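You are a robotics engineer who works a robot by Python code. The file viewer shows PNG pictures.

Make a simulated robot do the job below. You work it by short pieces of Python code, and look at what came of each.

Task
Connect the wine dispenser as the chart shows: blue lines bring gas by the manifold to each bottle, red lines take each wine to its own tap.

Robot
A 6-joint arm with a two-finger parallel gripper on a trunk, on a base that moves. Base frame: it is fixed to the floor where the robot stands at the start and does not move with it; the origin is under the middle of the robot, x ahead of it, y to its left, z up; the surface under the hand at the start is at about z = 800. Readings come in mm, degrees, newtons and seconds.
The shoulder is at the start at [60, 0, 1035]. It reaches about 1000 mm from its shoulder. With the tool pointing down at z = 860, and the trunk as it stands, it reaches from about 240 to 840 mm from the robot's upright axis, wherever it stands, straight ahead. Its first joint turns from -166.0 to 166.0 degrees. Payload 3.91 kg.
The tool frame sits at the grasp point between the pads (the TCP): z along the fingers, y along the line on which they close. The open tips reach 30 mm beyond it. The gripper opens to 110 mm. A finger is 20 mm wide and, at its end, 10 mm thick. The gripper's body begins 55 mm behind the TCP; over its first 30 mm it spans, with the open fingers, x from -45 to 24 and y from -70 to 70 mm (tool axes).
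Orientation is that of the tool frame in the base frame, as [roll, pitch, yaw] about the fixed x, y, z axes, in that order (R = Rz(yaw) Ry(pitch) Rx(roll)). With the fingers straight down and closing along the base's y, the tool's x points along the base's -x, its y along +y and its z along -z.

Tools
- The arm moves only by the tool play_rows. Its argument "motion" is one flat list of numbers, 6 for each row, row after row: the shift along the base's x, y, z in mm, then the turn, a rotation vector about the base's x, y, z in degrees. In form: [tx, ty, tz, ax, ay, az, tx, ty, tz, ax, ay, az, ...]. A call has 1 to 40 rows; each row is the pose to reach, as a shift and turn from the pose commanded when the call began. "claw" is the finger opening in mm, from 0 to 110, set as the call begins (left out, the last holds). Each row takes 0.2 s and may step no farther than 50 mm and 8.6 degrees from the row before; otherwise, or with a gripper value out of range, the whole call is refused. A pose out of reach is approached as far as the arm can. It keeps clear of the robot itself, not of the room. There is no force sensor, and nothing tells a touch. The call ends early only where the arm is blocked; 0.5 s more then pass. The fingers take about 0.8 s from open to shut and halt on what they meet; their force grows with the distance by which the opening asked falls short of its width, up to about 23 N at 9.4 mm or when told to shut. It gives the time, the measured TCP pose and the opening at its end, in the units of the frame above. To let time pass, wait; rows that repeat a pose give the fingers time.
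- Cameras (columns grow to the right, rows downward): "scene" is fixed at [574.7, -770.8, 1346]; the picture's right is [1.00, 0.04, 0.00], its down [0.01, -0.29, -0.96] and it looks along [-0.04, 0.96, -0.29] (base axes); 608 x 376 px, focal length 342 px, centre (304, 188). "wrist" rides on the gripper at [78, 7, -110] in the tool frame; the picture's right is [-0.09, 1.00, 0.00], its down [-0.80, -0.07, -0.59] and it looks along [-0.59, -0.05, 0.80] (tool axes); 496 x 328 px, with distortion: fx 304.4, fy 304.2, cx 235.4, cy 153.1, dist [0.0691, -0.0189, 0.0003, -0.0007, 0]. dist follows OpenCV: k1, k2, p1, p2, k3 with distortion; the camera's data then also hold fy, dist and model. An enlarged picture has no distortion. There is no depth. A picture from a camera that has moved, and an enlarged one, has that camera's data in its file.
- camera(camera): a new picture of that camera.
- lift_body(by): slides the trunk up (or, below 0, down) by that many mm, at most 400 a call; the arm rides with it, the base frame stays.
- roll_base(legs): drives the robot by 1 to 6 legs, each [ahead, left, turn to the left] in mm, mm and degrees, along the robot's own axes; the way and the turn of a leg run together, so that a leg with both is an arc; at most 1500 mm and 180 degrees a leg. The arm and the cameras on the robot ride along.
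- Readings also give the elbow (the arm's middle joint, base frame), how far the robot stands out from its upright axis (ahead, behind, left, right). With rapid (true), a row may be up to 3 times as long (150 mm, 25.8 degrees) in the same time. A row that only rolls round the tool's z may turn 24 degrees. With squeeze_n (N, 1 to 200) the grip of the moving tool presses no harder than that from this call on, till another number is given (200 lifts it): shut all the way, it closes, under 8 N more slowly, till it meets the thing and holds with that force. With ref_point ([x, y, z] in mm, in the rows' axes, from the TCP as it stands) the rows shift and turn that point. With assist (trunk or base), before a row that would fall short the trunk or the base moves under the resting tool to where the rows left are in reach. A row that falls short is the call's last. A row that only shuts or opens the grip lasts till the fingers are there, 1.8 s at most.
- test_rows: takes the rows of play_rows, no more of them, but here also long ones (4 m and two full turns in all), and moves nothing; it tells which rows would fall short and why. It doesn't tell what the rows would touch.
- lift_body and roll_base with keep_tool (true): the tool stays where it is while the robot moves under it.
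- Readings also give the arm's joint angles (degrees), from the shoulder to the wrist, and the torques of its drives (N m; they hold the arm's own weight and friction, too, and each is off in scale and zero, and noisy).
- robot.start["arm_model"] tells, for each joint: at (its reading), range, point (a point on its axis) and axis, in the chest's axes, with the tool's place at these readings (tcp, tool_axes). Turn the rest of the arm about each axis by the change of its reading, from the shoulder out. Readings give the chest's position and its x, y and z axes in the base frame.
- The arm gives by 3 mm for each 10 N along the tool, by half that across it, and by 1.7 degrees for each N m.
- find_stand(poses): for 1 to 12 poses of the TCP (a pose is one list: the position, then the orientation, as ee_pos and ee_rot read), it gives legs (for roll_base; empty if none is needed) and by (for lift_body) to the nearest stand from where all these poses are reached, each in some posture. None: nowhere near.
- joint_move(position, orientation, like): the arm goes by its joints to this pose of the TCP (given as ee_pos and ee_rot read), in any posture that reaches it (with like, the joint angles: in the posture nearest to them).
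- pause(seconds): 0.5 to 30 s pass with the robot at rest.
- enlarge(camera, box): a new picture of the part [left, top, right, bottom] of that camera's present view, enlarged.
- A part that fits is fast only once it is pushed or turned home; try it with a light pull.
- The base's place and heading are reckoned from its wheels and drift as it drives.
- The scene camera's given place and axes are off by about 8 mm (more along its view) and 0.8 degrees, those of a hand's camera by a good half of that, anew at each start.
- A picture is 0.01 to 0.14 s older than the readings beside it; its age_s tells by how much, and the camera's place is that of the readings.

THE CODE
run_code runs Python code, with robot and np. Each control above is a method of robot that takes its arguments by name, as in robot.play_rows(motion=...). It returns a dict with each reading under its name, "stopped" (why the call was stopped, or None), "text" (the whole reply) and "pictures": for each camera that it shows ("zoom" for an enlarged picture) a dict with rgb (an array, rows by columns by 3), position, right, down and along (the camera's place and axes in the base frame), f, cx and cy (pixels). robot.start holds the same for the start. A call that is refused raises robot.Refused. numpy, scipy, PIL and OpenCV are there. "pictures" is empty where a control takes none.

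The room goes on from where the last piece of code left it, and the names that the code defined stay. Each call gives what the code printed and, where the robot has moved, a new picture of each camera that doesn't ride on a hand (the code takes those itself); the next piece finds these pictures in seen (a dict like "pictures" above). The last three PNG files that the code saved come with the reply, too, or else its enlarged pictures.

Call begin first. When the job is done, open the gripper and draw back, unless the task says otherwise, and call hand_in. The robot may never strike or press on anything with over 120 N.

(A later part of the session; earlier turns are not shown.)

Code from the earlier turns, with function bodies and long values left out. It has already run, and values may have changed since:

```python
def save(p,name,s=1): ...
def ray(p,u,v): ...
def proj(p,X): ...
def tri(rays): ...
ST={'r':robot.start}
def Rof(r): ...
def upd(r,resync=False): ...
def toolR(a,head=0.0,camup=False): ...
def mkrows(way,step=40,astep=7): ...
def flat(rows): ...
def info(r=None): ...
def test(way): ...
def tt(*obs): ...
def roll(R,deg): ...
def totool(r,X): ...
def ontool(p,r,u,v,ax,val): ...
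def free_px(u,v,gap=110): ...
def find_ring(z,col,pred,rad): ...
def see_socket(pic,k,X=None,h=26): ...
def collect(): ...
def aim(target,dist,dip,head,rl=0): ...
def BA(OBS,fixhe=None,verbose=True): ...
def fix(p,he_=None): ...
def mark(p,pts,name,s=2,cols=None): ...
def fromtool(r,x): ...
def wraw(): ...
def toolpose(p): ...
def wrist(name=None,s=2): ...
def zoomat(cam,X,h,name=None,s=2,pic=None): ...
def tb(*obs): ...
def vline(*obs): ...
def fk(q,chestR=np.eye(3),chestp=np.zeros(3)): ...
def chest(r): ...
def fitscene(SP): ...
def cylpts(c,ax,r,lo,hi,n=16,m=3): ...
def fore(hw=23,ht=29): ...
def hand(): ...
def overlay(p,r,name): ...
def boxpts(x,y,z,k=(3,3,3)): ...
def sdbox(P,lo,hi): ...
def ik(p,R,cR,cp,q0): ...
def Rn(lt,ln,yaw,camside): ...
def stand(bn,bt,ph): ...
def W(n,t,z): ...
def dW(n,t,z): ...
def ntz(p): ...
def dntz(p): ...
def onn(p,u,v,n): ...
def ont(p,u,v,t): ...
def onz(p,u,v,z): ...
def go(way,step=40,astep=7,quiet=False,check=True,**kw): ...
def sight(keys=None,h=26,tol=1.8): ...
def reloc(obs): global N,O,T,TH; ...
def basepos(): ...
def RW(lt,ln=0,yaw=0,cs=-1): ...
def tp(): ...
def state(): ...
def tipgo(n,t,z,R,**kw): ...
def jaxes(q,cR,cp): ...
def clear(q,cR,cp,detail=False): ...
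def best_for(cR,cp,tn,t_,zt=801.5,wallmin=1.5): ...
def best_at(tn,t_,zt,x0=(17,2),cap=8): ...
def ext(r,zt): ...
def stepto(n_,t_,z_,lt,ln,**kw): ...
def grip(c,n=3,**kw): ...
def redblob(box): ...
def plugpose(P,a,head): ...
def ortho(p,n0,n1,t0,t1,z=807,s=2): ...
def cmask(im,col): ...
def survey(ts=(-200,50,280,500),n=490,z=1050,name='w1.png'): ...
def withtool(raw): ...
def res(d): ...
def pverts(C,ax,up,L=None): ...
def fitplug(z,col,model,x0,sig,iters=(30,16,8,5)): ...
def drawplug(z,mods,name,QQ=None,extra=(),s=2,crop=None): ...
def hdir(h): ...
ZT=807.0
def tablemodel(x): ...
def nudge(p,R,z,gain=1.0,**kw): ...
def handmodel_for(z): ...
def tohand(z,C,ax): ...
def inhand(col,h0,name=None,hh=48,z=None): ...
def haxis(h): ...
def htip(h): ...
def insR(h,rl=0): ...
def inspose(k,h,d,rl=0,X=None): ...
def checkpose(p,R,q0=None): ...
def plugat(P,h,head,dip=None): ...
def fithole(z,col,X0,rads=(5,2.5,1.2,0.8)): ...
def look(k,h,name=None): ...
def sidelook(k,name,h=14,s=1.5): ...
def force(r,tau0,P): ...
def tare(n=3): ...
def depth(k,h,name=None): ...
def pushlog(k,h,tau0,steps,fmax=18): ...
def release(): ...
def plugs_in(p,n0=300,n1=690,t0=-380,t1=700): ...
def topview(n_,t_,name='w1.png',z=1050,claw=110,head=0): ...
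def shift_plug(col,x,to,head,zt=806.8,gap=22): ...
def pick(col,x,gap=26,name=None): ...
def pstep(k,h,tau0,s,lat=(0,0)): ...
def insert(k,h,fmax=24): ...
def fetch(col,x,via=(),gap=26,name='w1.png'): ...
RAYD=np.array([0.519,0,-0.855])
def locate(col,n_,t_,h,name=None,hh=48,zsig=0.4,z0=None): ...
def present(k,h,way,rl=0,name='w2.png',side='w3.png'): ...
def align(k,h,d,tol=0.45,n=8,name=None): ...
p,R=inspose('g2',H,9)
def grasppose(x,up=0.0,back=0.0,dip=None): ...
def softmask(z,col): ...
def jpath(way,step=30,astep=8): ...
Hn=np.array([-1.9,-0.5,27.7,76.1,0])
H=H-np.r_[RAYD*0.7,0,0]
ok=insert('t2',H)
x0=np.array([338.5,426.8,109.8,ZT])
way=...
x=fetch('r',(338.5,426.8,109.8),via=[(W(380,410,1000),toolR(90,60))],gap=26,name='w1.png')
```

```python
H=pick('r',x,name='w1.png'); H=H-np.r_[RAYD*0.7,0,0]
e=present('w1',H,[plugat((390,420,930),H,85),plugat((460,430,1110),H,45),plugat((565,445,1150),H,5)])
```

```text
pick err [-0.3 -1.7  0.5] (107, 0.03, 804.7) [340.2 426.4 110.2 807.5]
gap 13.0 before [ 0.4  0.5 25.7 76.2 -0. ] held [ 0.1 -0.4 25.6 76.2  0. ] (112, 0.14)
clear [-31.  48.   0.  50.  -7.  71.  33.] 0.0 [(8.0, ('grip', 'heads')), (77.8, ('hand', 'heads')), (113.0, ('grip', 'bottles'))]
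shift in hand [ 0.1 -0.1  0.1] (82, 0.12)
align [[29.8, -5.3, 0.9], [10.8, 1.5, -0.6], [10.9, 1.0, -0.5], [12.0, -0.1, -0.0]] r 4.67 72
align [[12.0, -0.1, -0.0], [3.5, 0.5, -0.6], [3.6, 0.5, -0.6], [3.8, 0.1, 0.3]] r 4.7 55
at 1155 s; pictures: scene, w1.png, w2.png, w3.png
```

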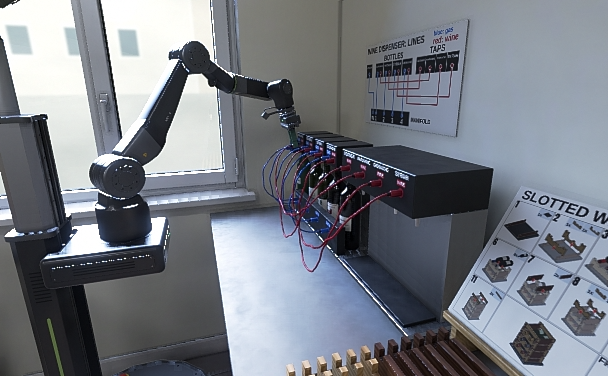

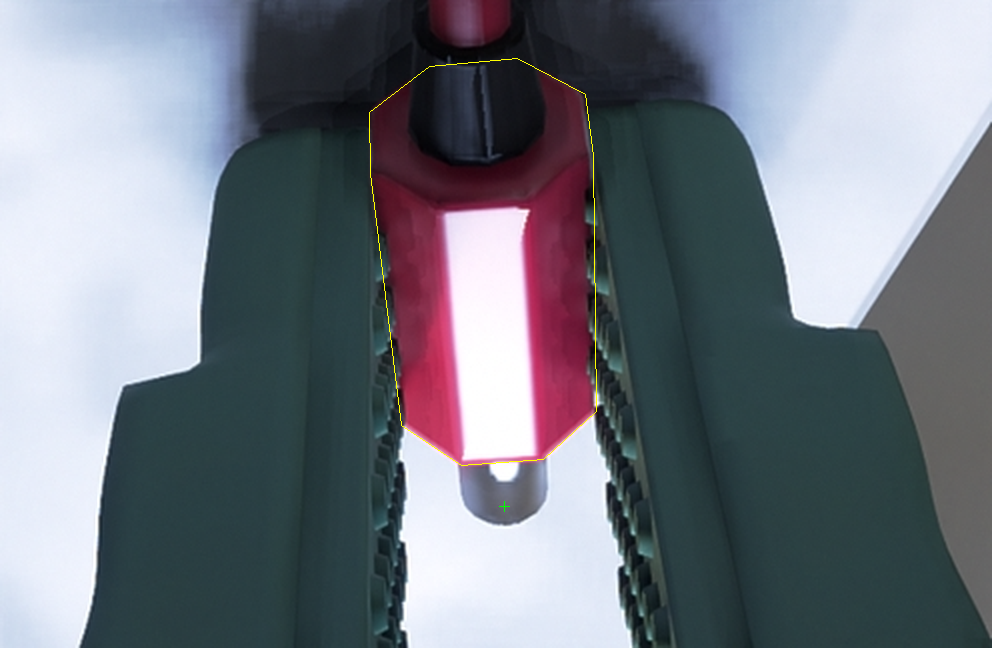

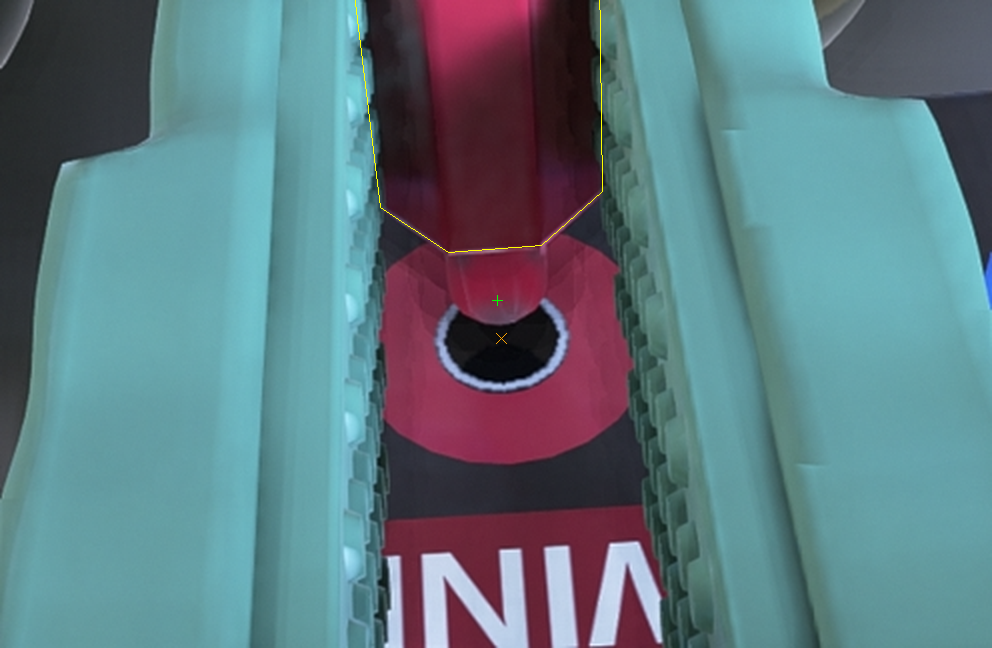

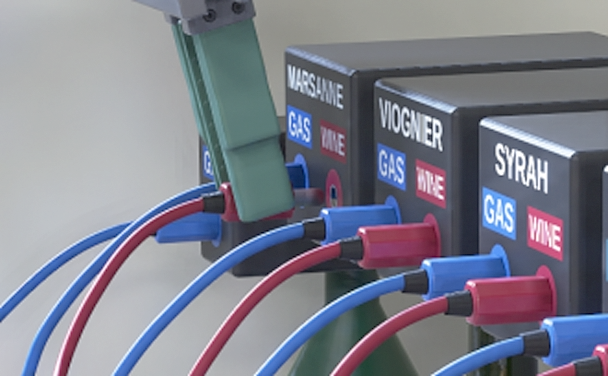

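```python
ok=insert('w1',H); print(ok)
if ok:
    release(); go([(W(490,440,1230),toolR(76,0))])
sidelook('w1','w3.png',h=20,s=1.5)
wrist('w2.png')
```

```text
push [(-2.8, 0.1), (-1.3, 0.4), (-0.6, 0.2), (1.1, -0.1), (3.3, 1.1), (4.6, 2.8), (5.2, 3.6), (7.3, 3.2), (8.0, 5.1), (8.7, 6.8), (9.2, 9.0), (9.6, 10.5), (10.2, 12.1), (12.8, 10.5), (14.3, 10.5), (14.3, 13.2), (14.4, 17.6)] F [-17.6  -1.2  -0.1]
pull [(14.4, -11.3), (14.4, -6.3), (14.5, 1.7), (14.5, 4.1), (14.6, 6.9)]
True
t 1170.7 ntz [ 482.4  446.2 1228.8] rot [-179.8, 14.1, -160.1] gap 24.7 q [-42.8, 22.3, 0.0, 79.6, -10.3, 68.0, 45.6] stop None
  err [-7.6  6.2 -1.2] [-0.2 -0.1  0.2]
at 1171 s; pictures: scene, w3.png, w2.png
```

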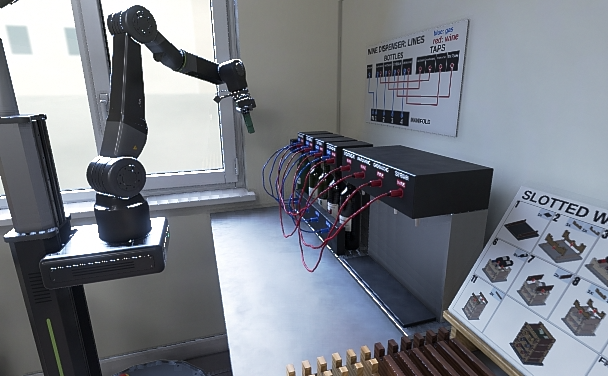

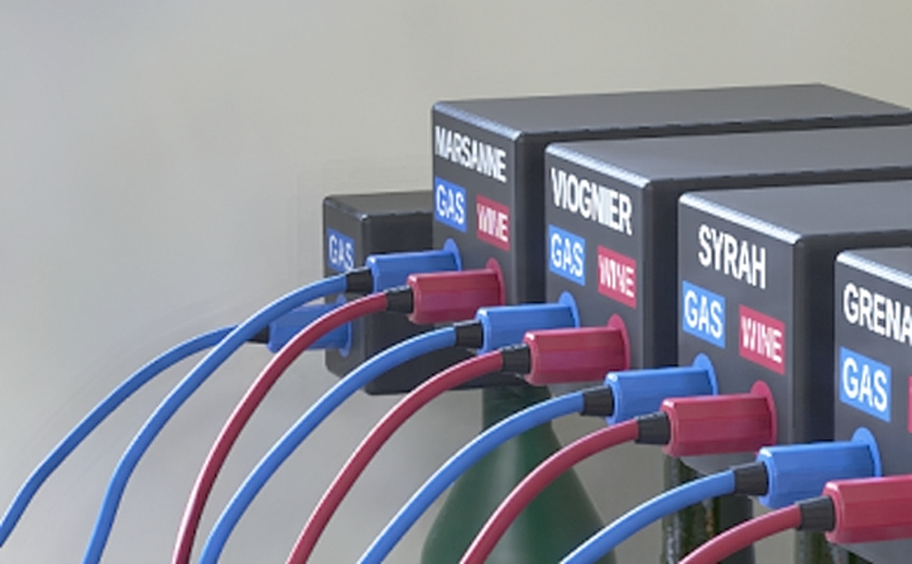

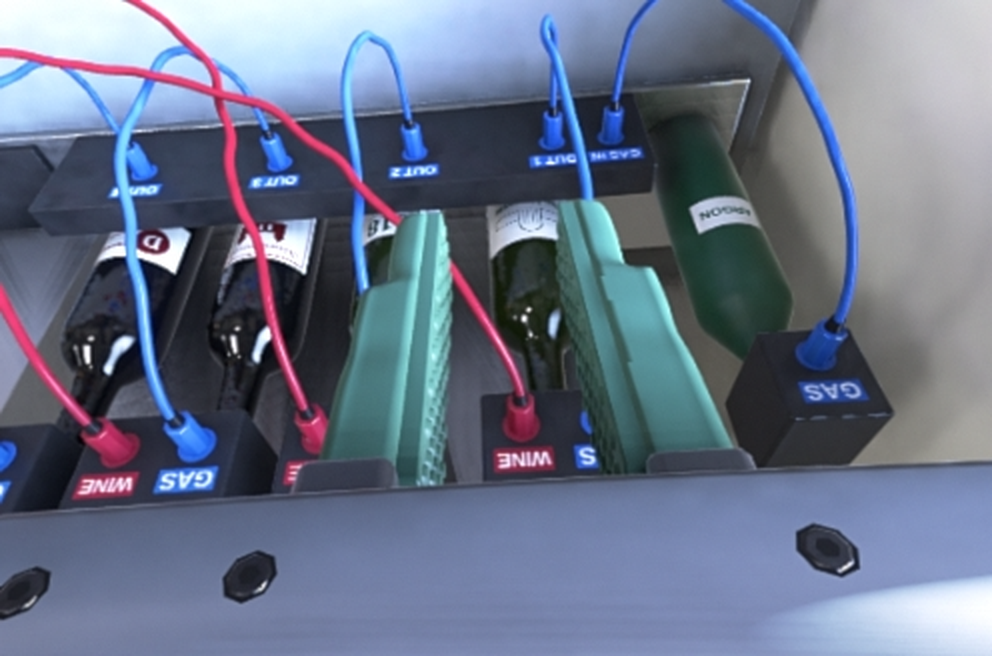

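```python
go([(W(380,170,1280),toolR(80,0))],claw=110)
z=robot.enlarge(camera='scene',box=[335,15,520,130])['pictures']['zoom']; save(z,'w1.png',1.8)
sidelook('o3','w2.png',h=24,s=1.6)
sidelook('t3','w3.png',h=28,s=1.4)
```

```text
t 1172.8 ntz [ 374.3  175.2 1279.1] rot [179.9, 10.0, -160.2] gap 110.0 q [-12.2, -3.5, 0.0, 96.6, -2.1, 77.1, 12.3] stop None
  err [-5.7  5.2 -0.9] [0.1 0.  0.1]
at 1173 s; pictures: scene, w1.png, w2.png, w3.png
```

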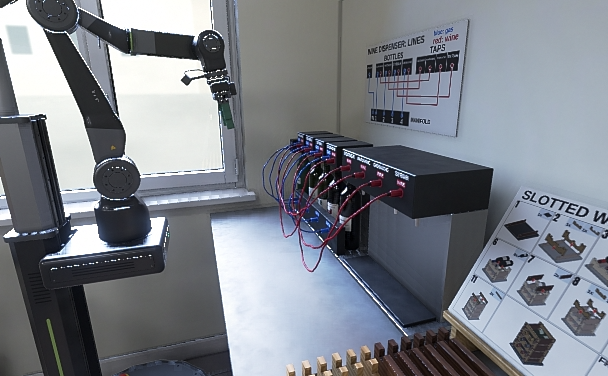

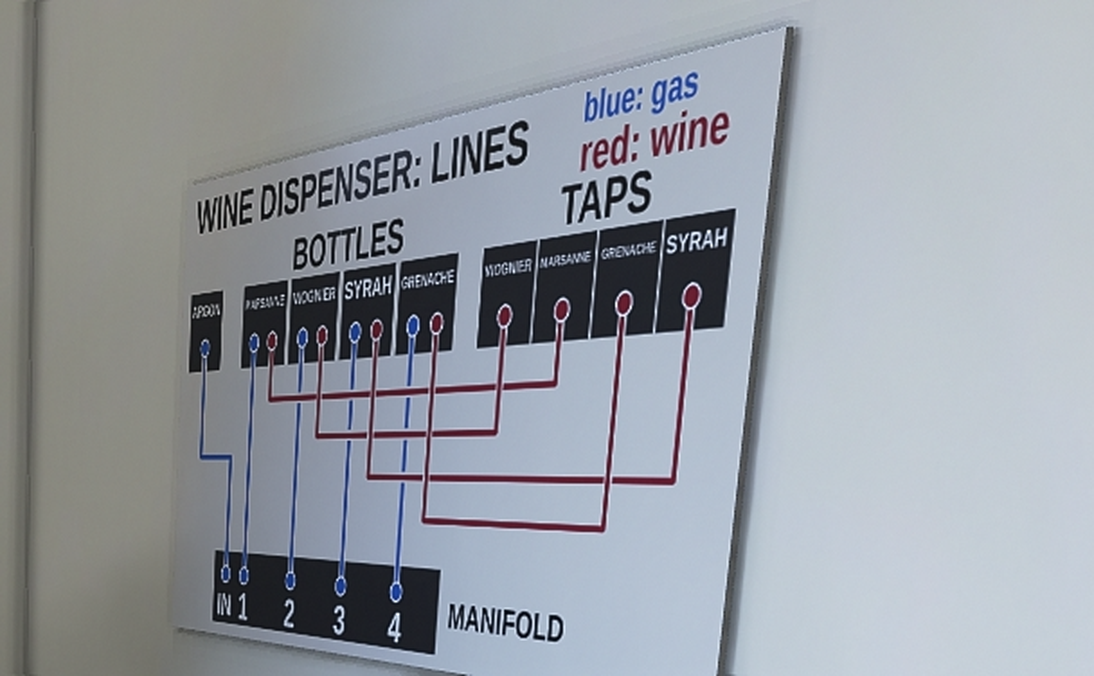

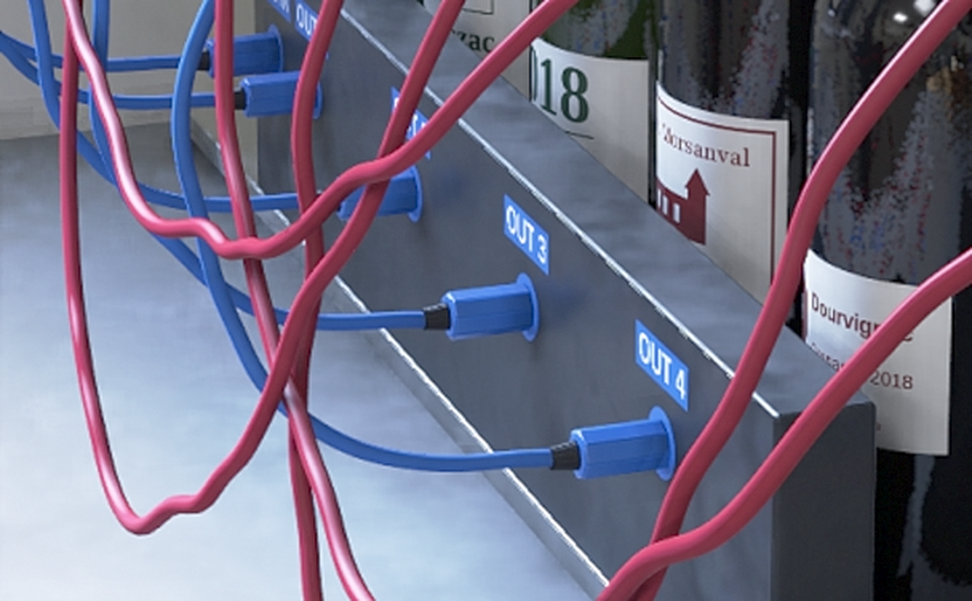

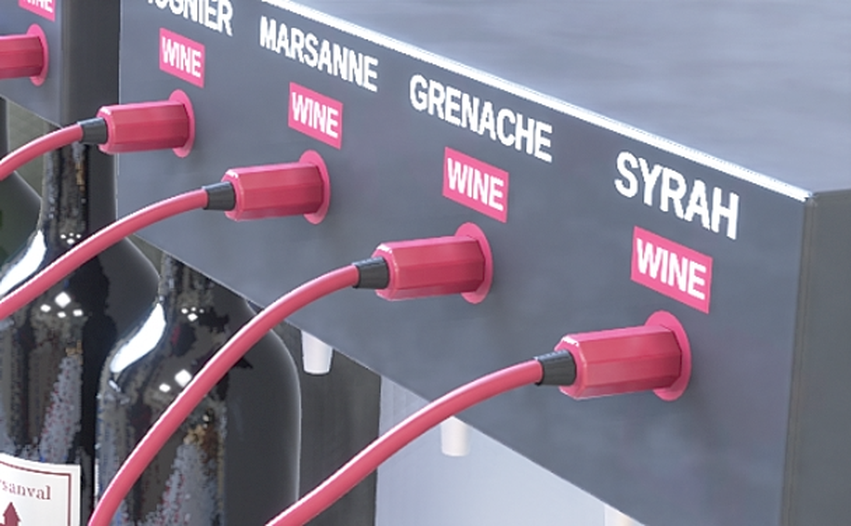

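```python
go([(W(340,120,1240),toolR(78,0))],quiet=True)
robot.pause(seconds=5)
p=wrist(); im=np.ascontiguousarray(p['rgb'][::-1,::-1]); save(im,'w1.png',2.4)
z=robot.enlarge(camera='scene',box=[235,130,465,280])['pictures']['zoom']; save(z,'w2.png',2)
sidelook('g3','w3.png',h=24,s=1.6)
```

```text
Traceback (most recent call last):
  File "code132", line 1, in <module>
    go([(W(340,120,1240),toolR(78,0))],quiet=True)
    ~~^^^^^^^^^^^^^^^^^^^^^^^^^^^^^^^^^^^^^^^^^^^^
  File "code38", line 27, in go
    if 'every row is in reach' not in tx: raise RuntimeError(tx)
                                          ^^^^^^^^^^^^^^^^^^^^^^
RuntimeError: would fall short: row 1, 2 (row 1: the arm would meet the robot's body; short by 11.0 mm and 0.0 degrees; no clear posture reaches the last pose from here; it does with the base 0.0 mm ahead and 100.0 to the left; it does with the tool turned by [-13.0, 6.0, -2.0] degrees about the base axes; with assist the robot looks for a place from which the rows are in reach)
at 1173 s; pictures: scene
```

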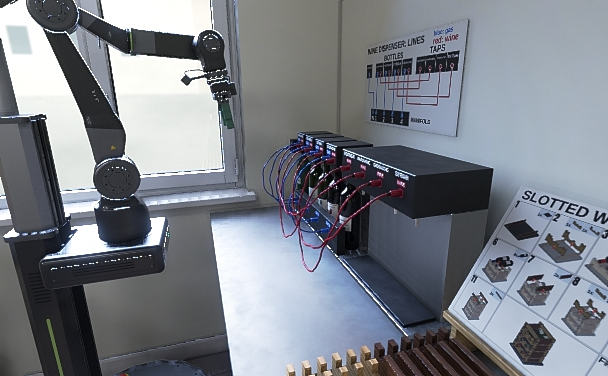

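```python
robot.pause(seconds=5)
p=wrist(); im=np.ascontiguousarray(p['rgb'][::-1,::-1]); save(im,'w1.png',2.4)
z=robot.enlarge(camera='scene',box=[235,130,465,280])['pictures']['zoom']; save(z,'w2.png',2)
sidelook('g3','w3.png',h=24,s=1.6)
```

```text
at 1178 s; pictures: scene, w1.png, w2.png, w3.png
```

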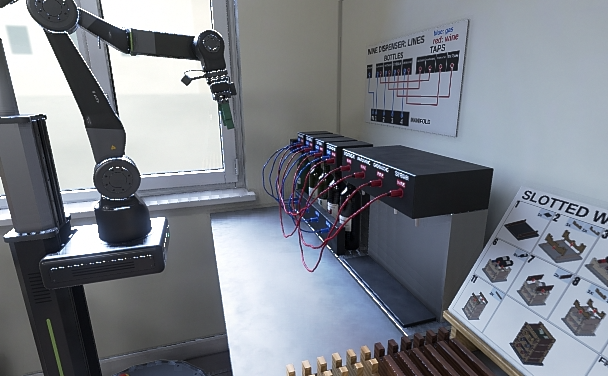

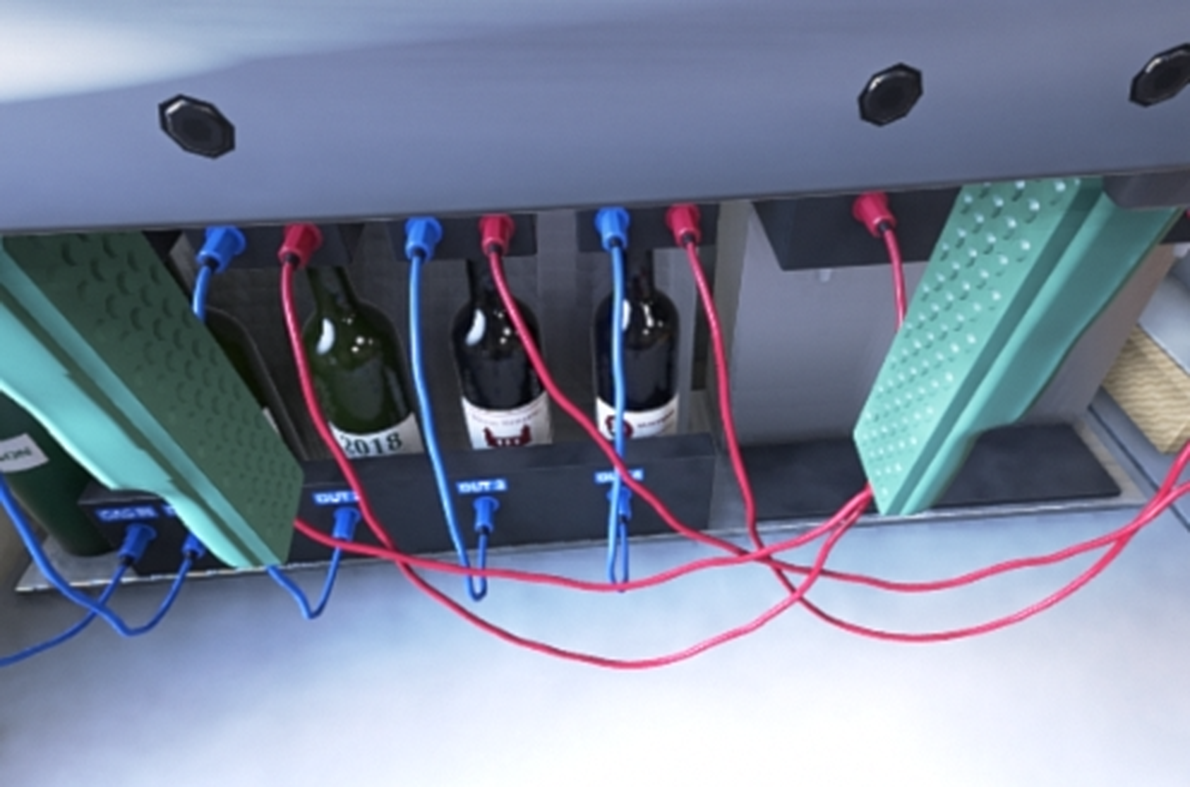

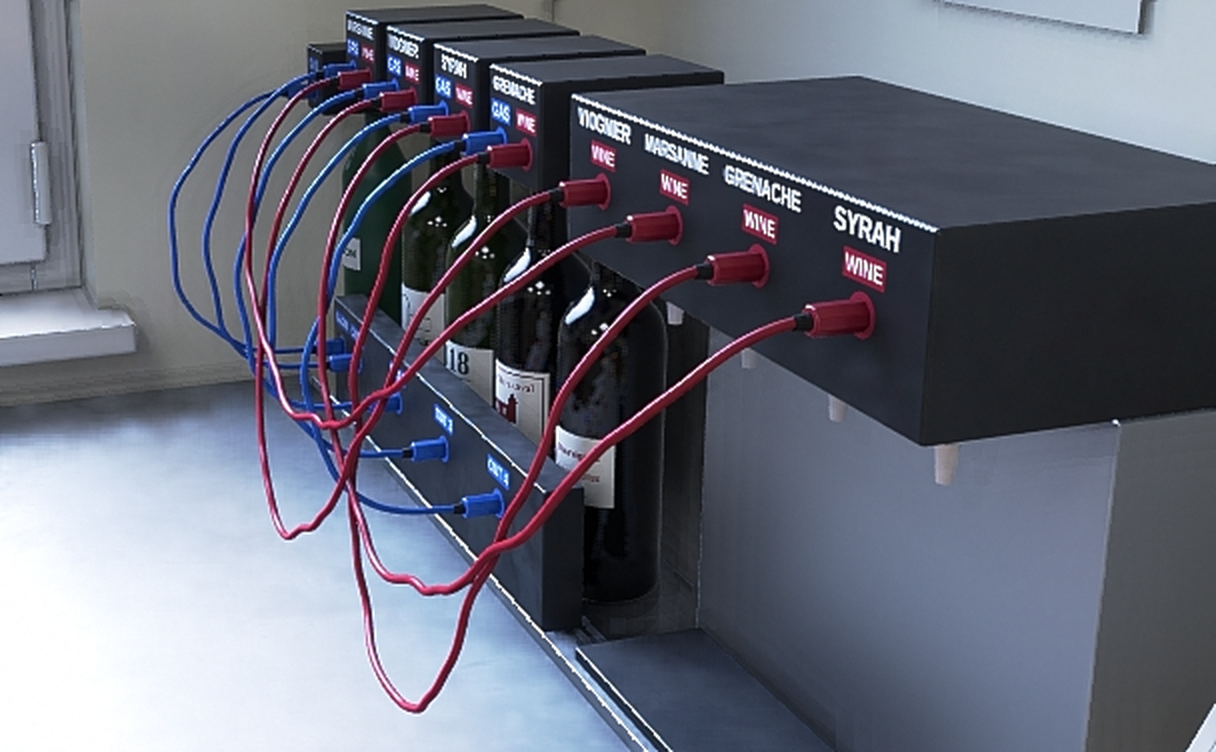

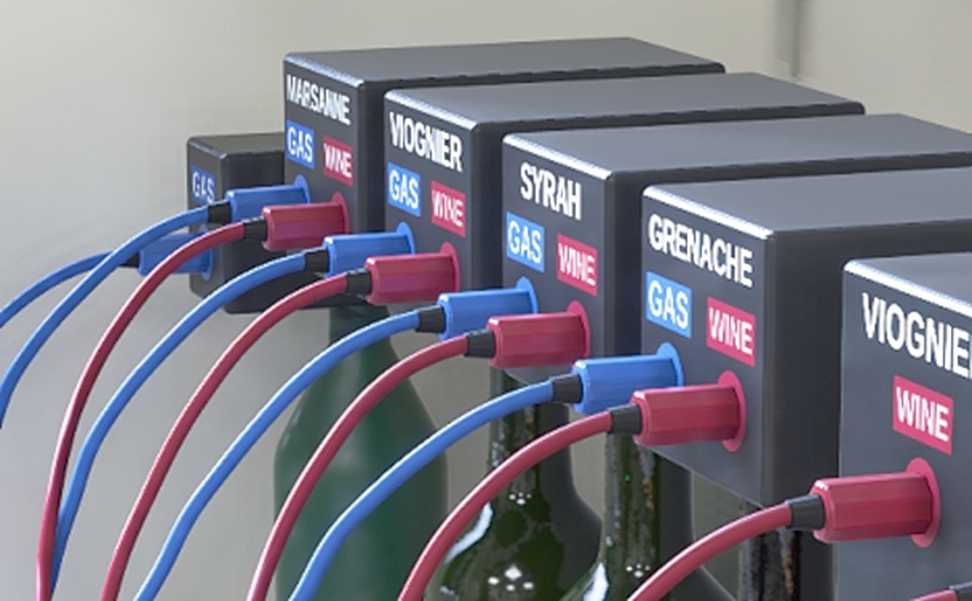

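Request:
hand_in()

```text
Handed in.
```

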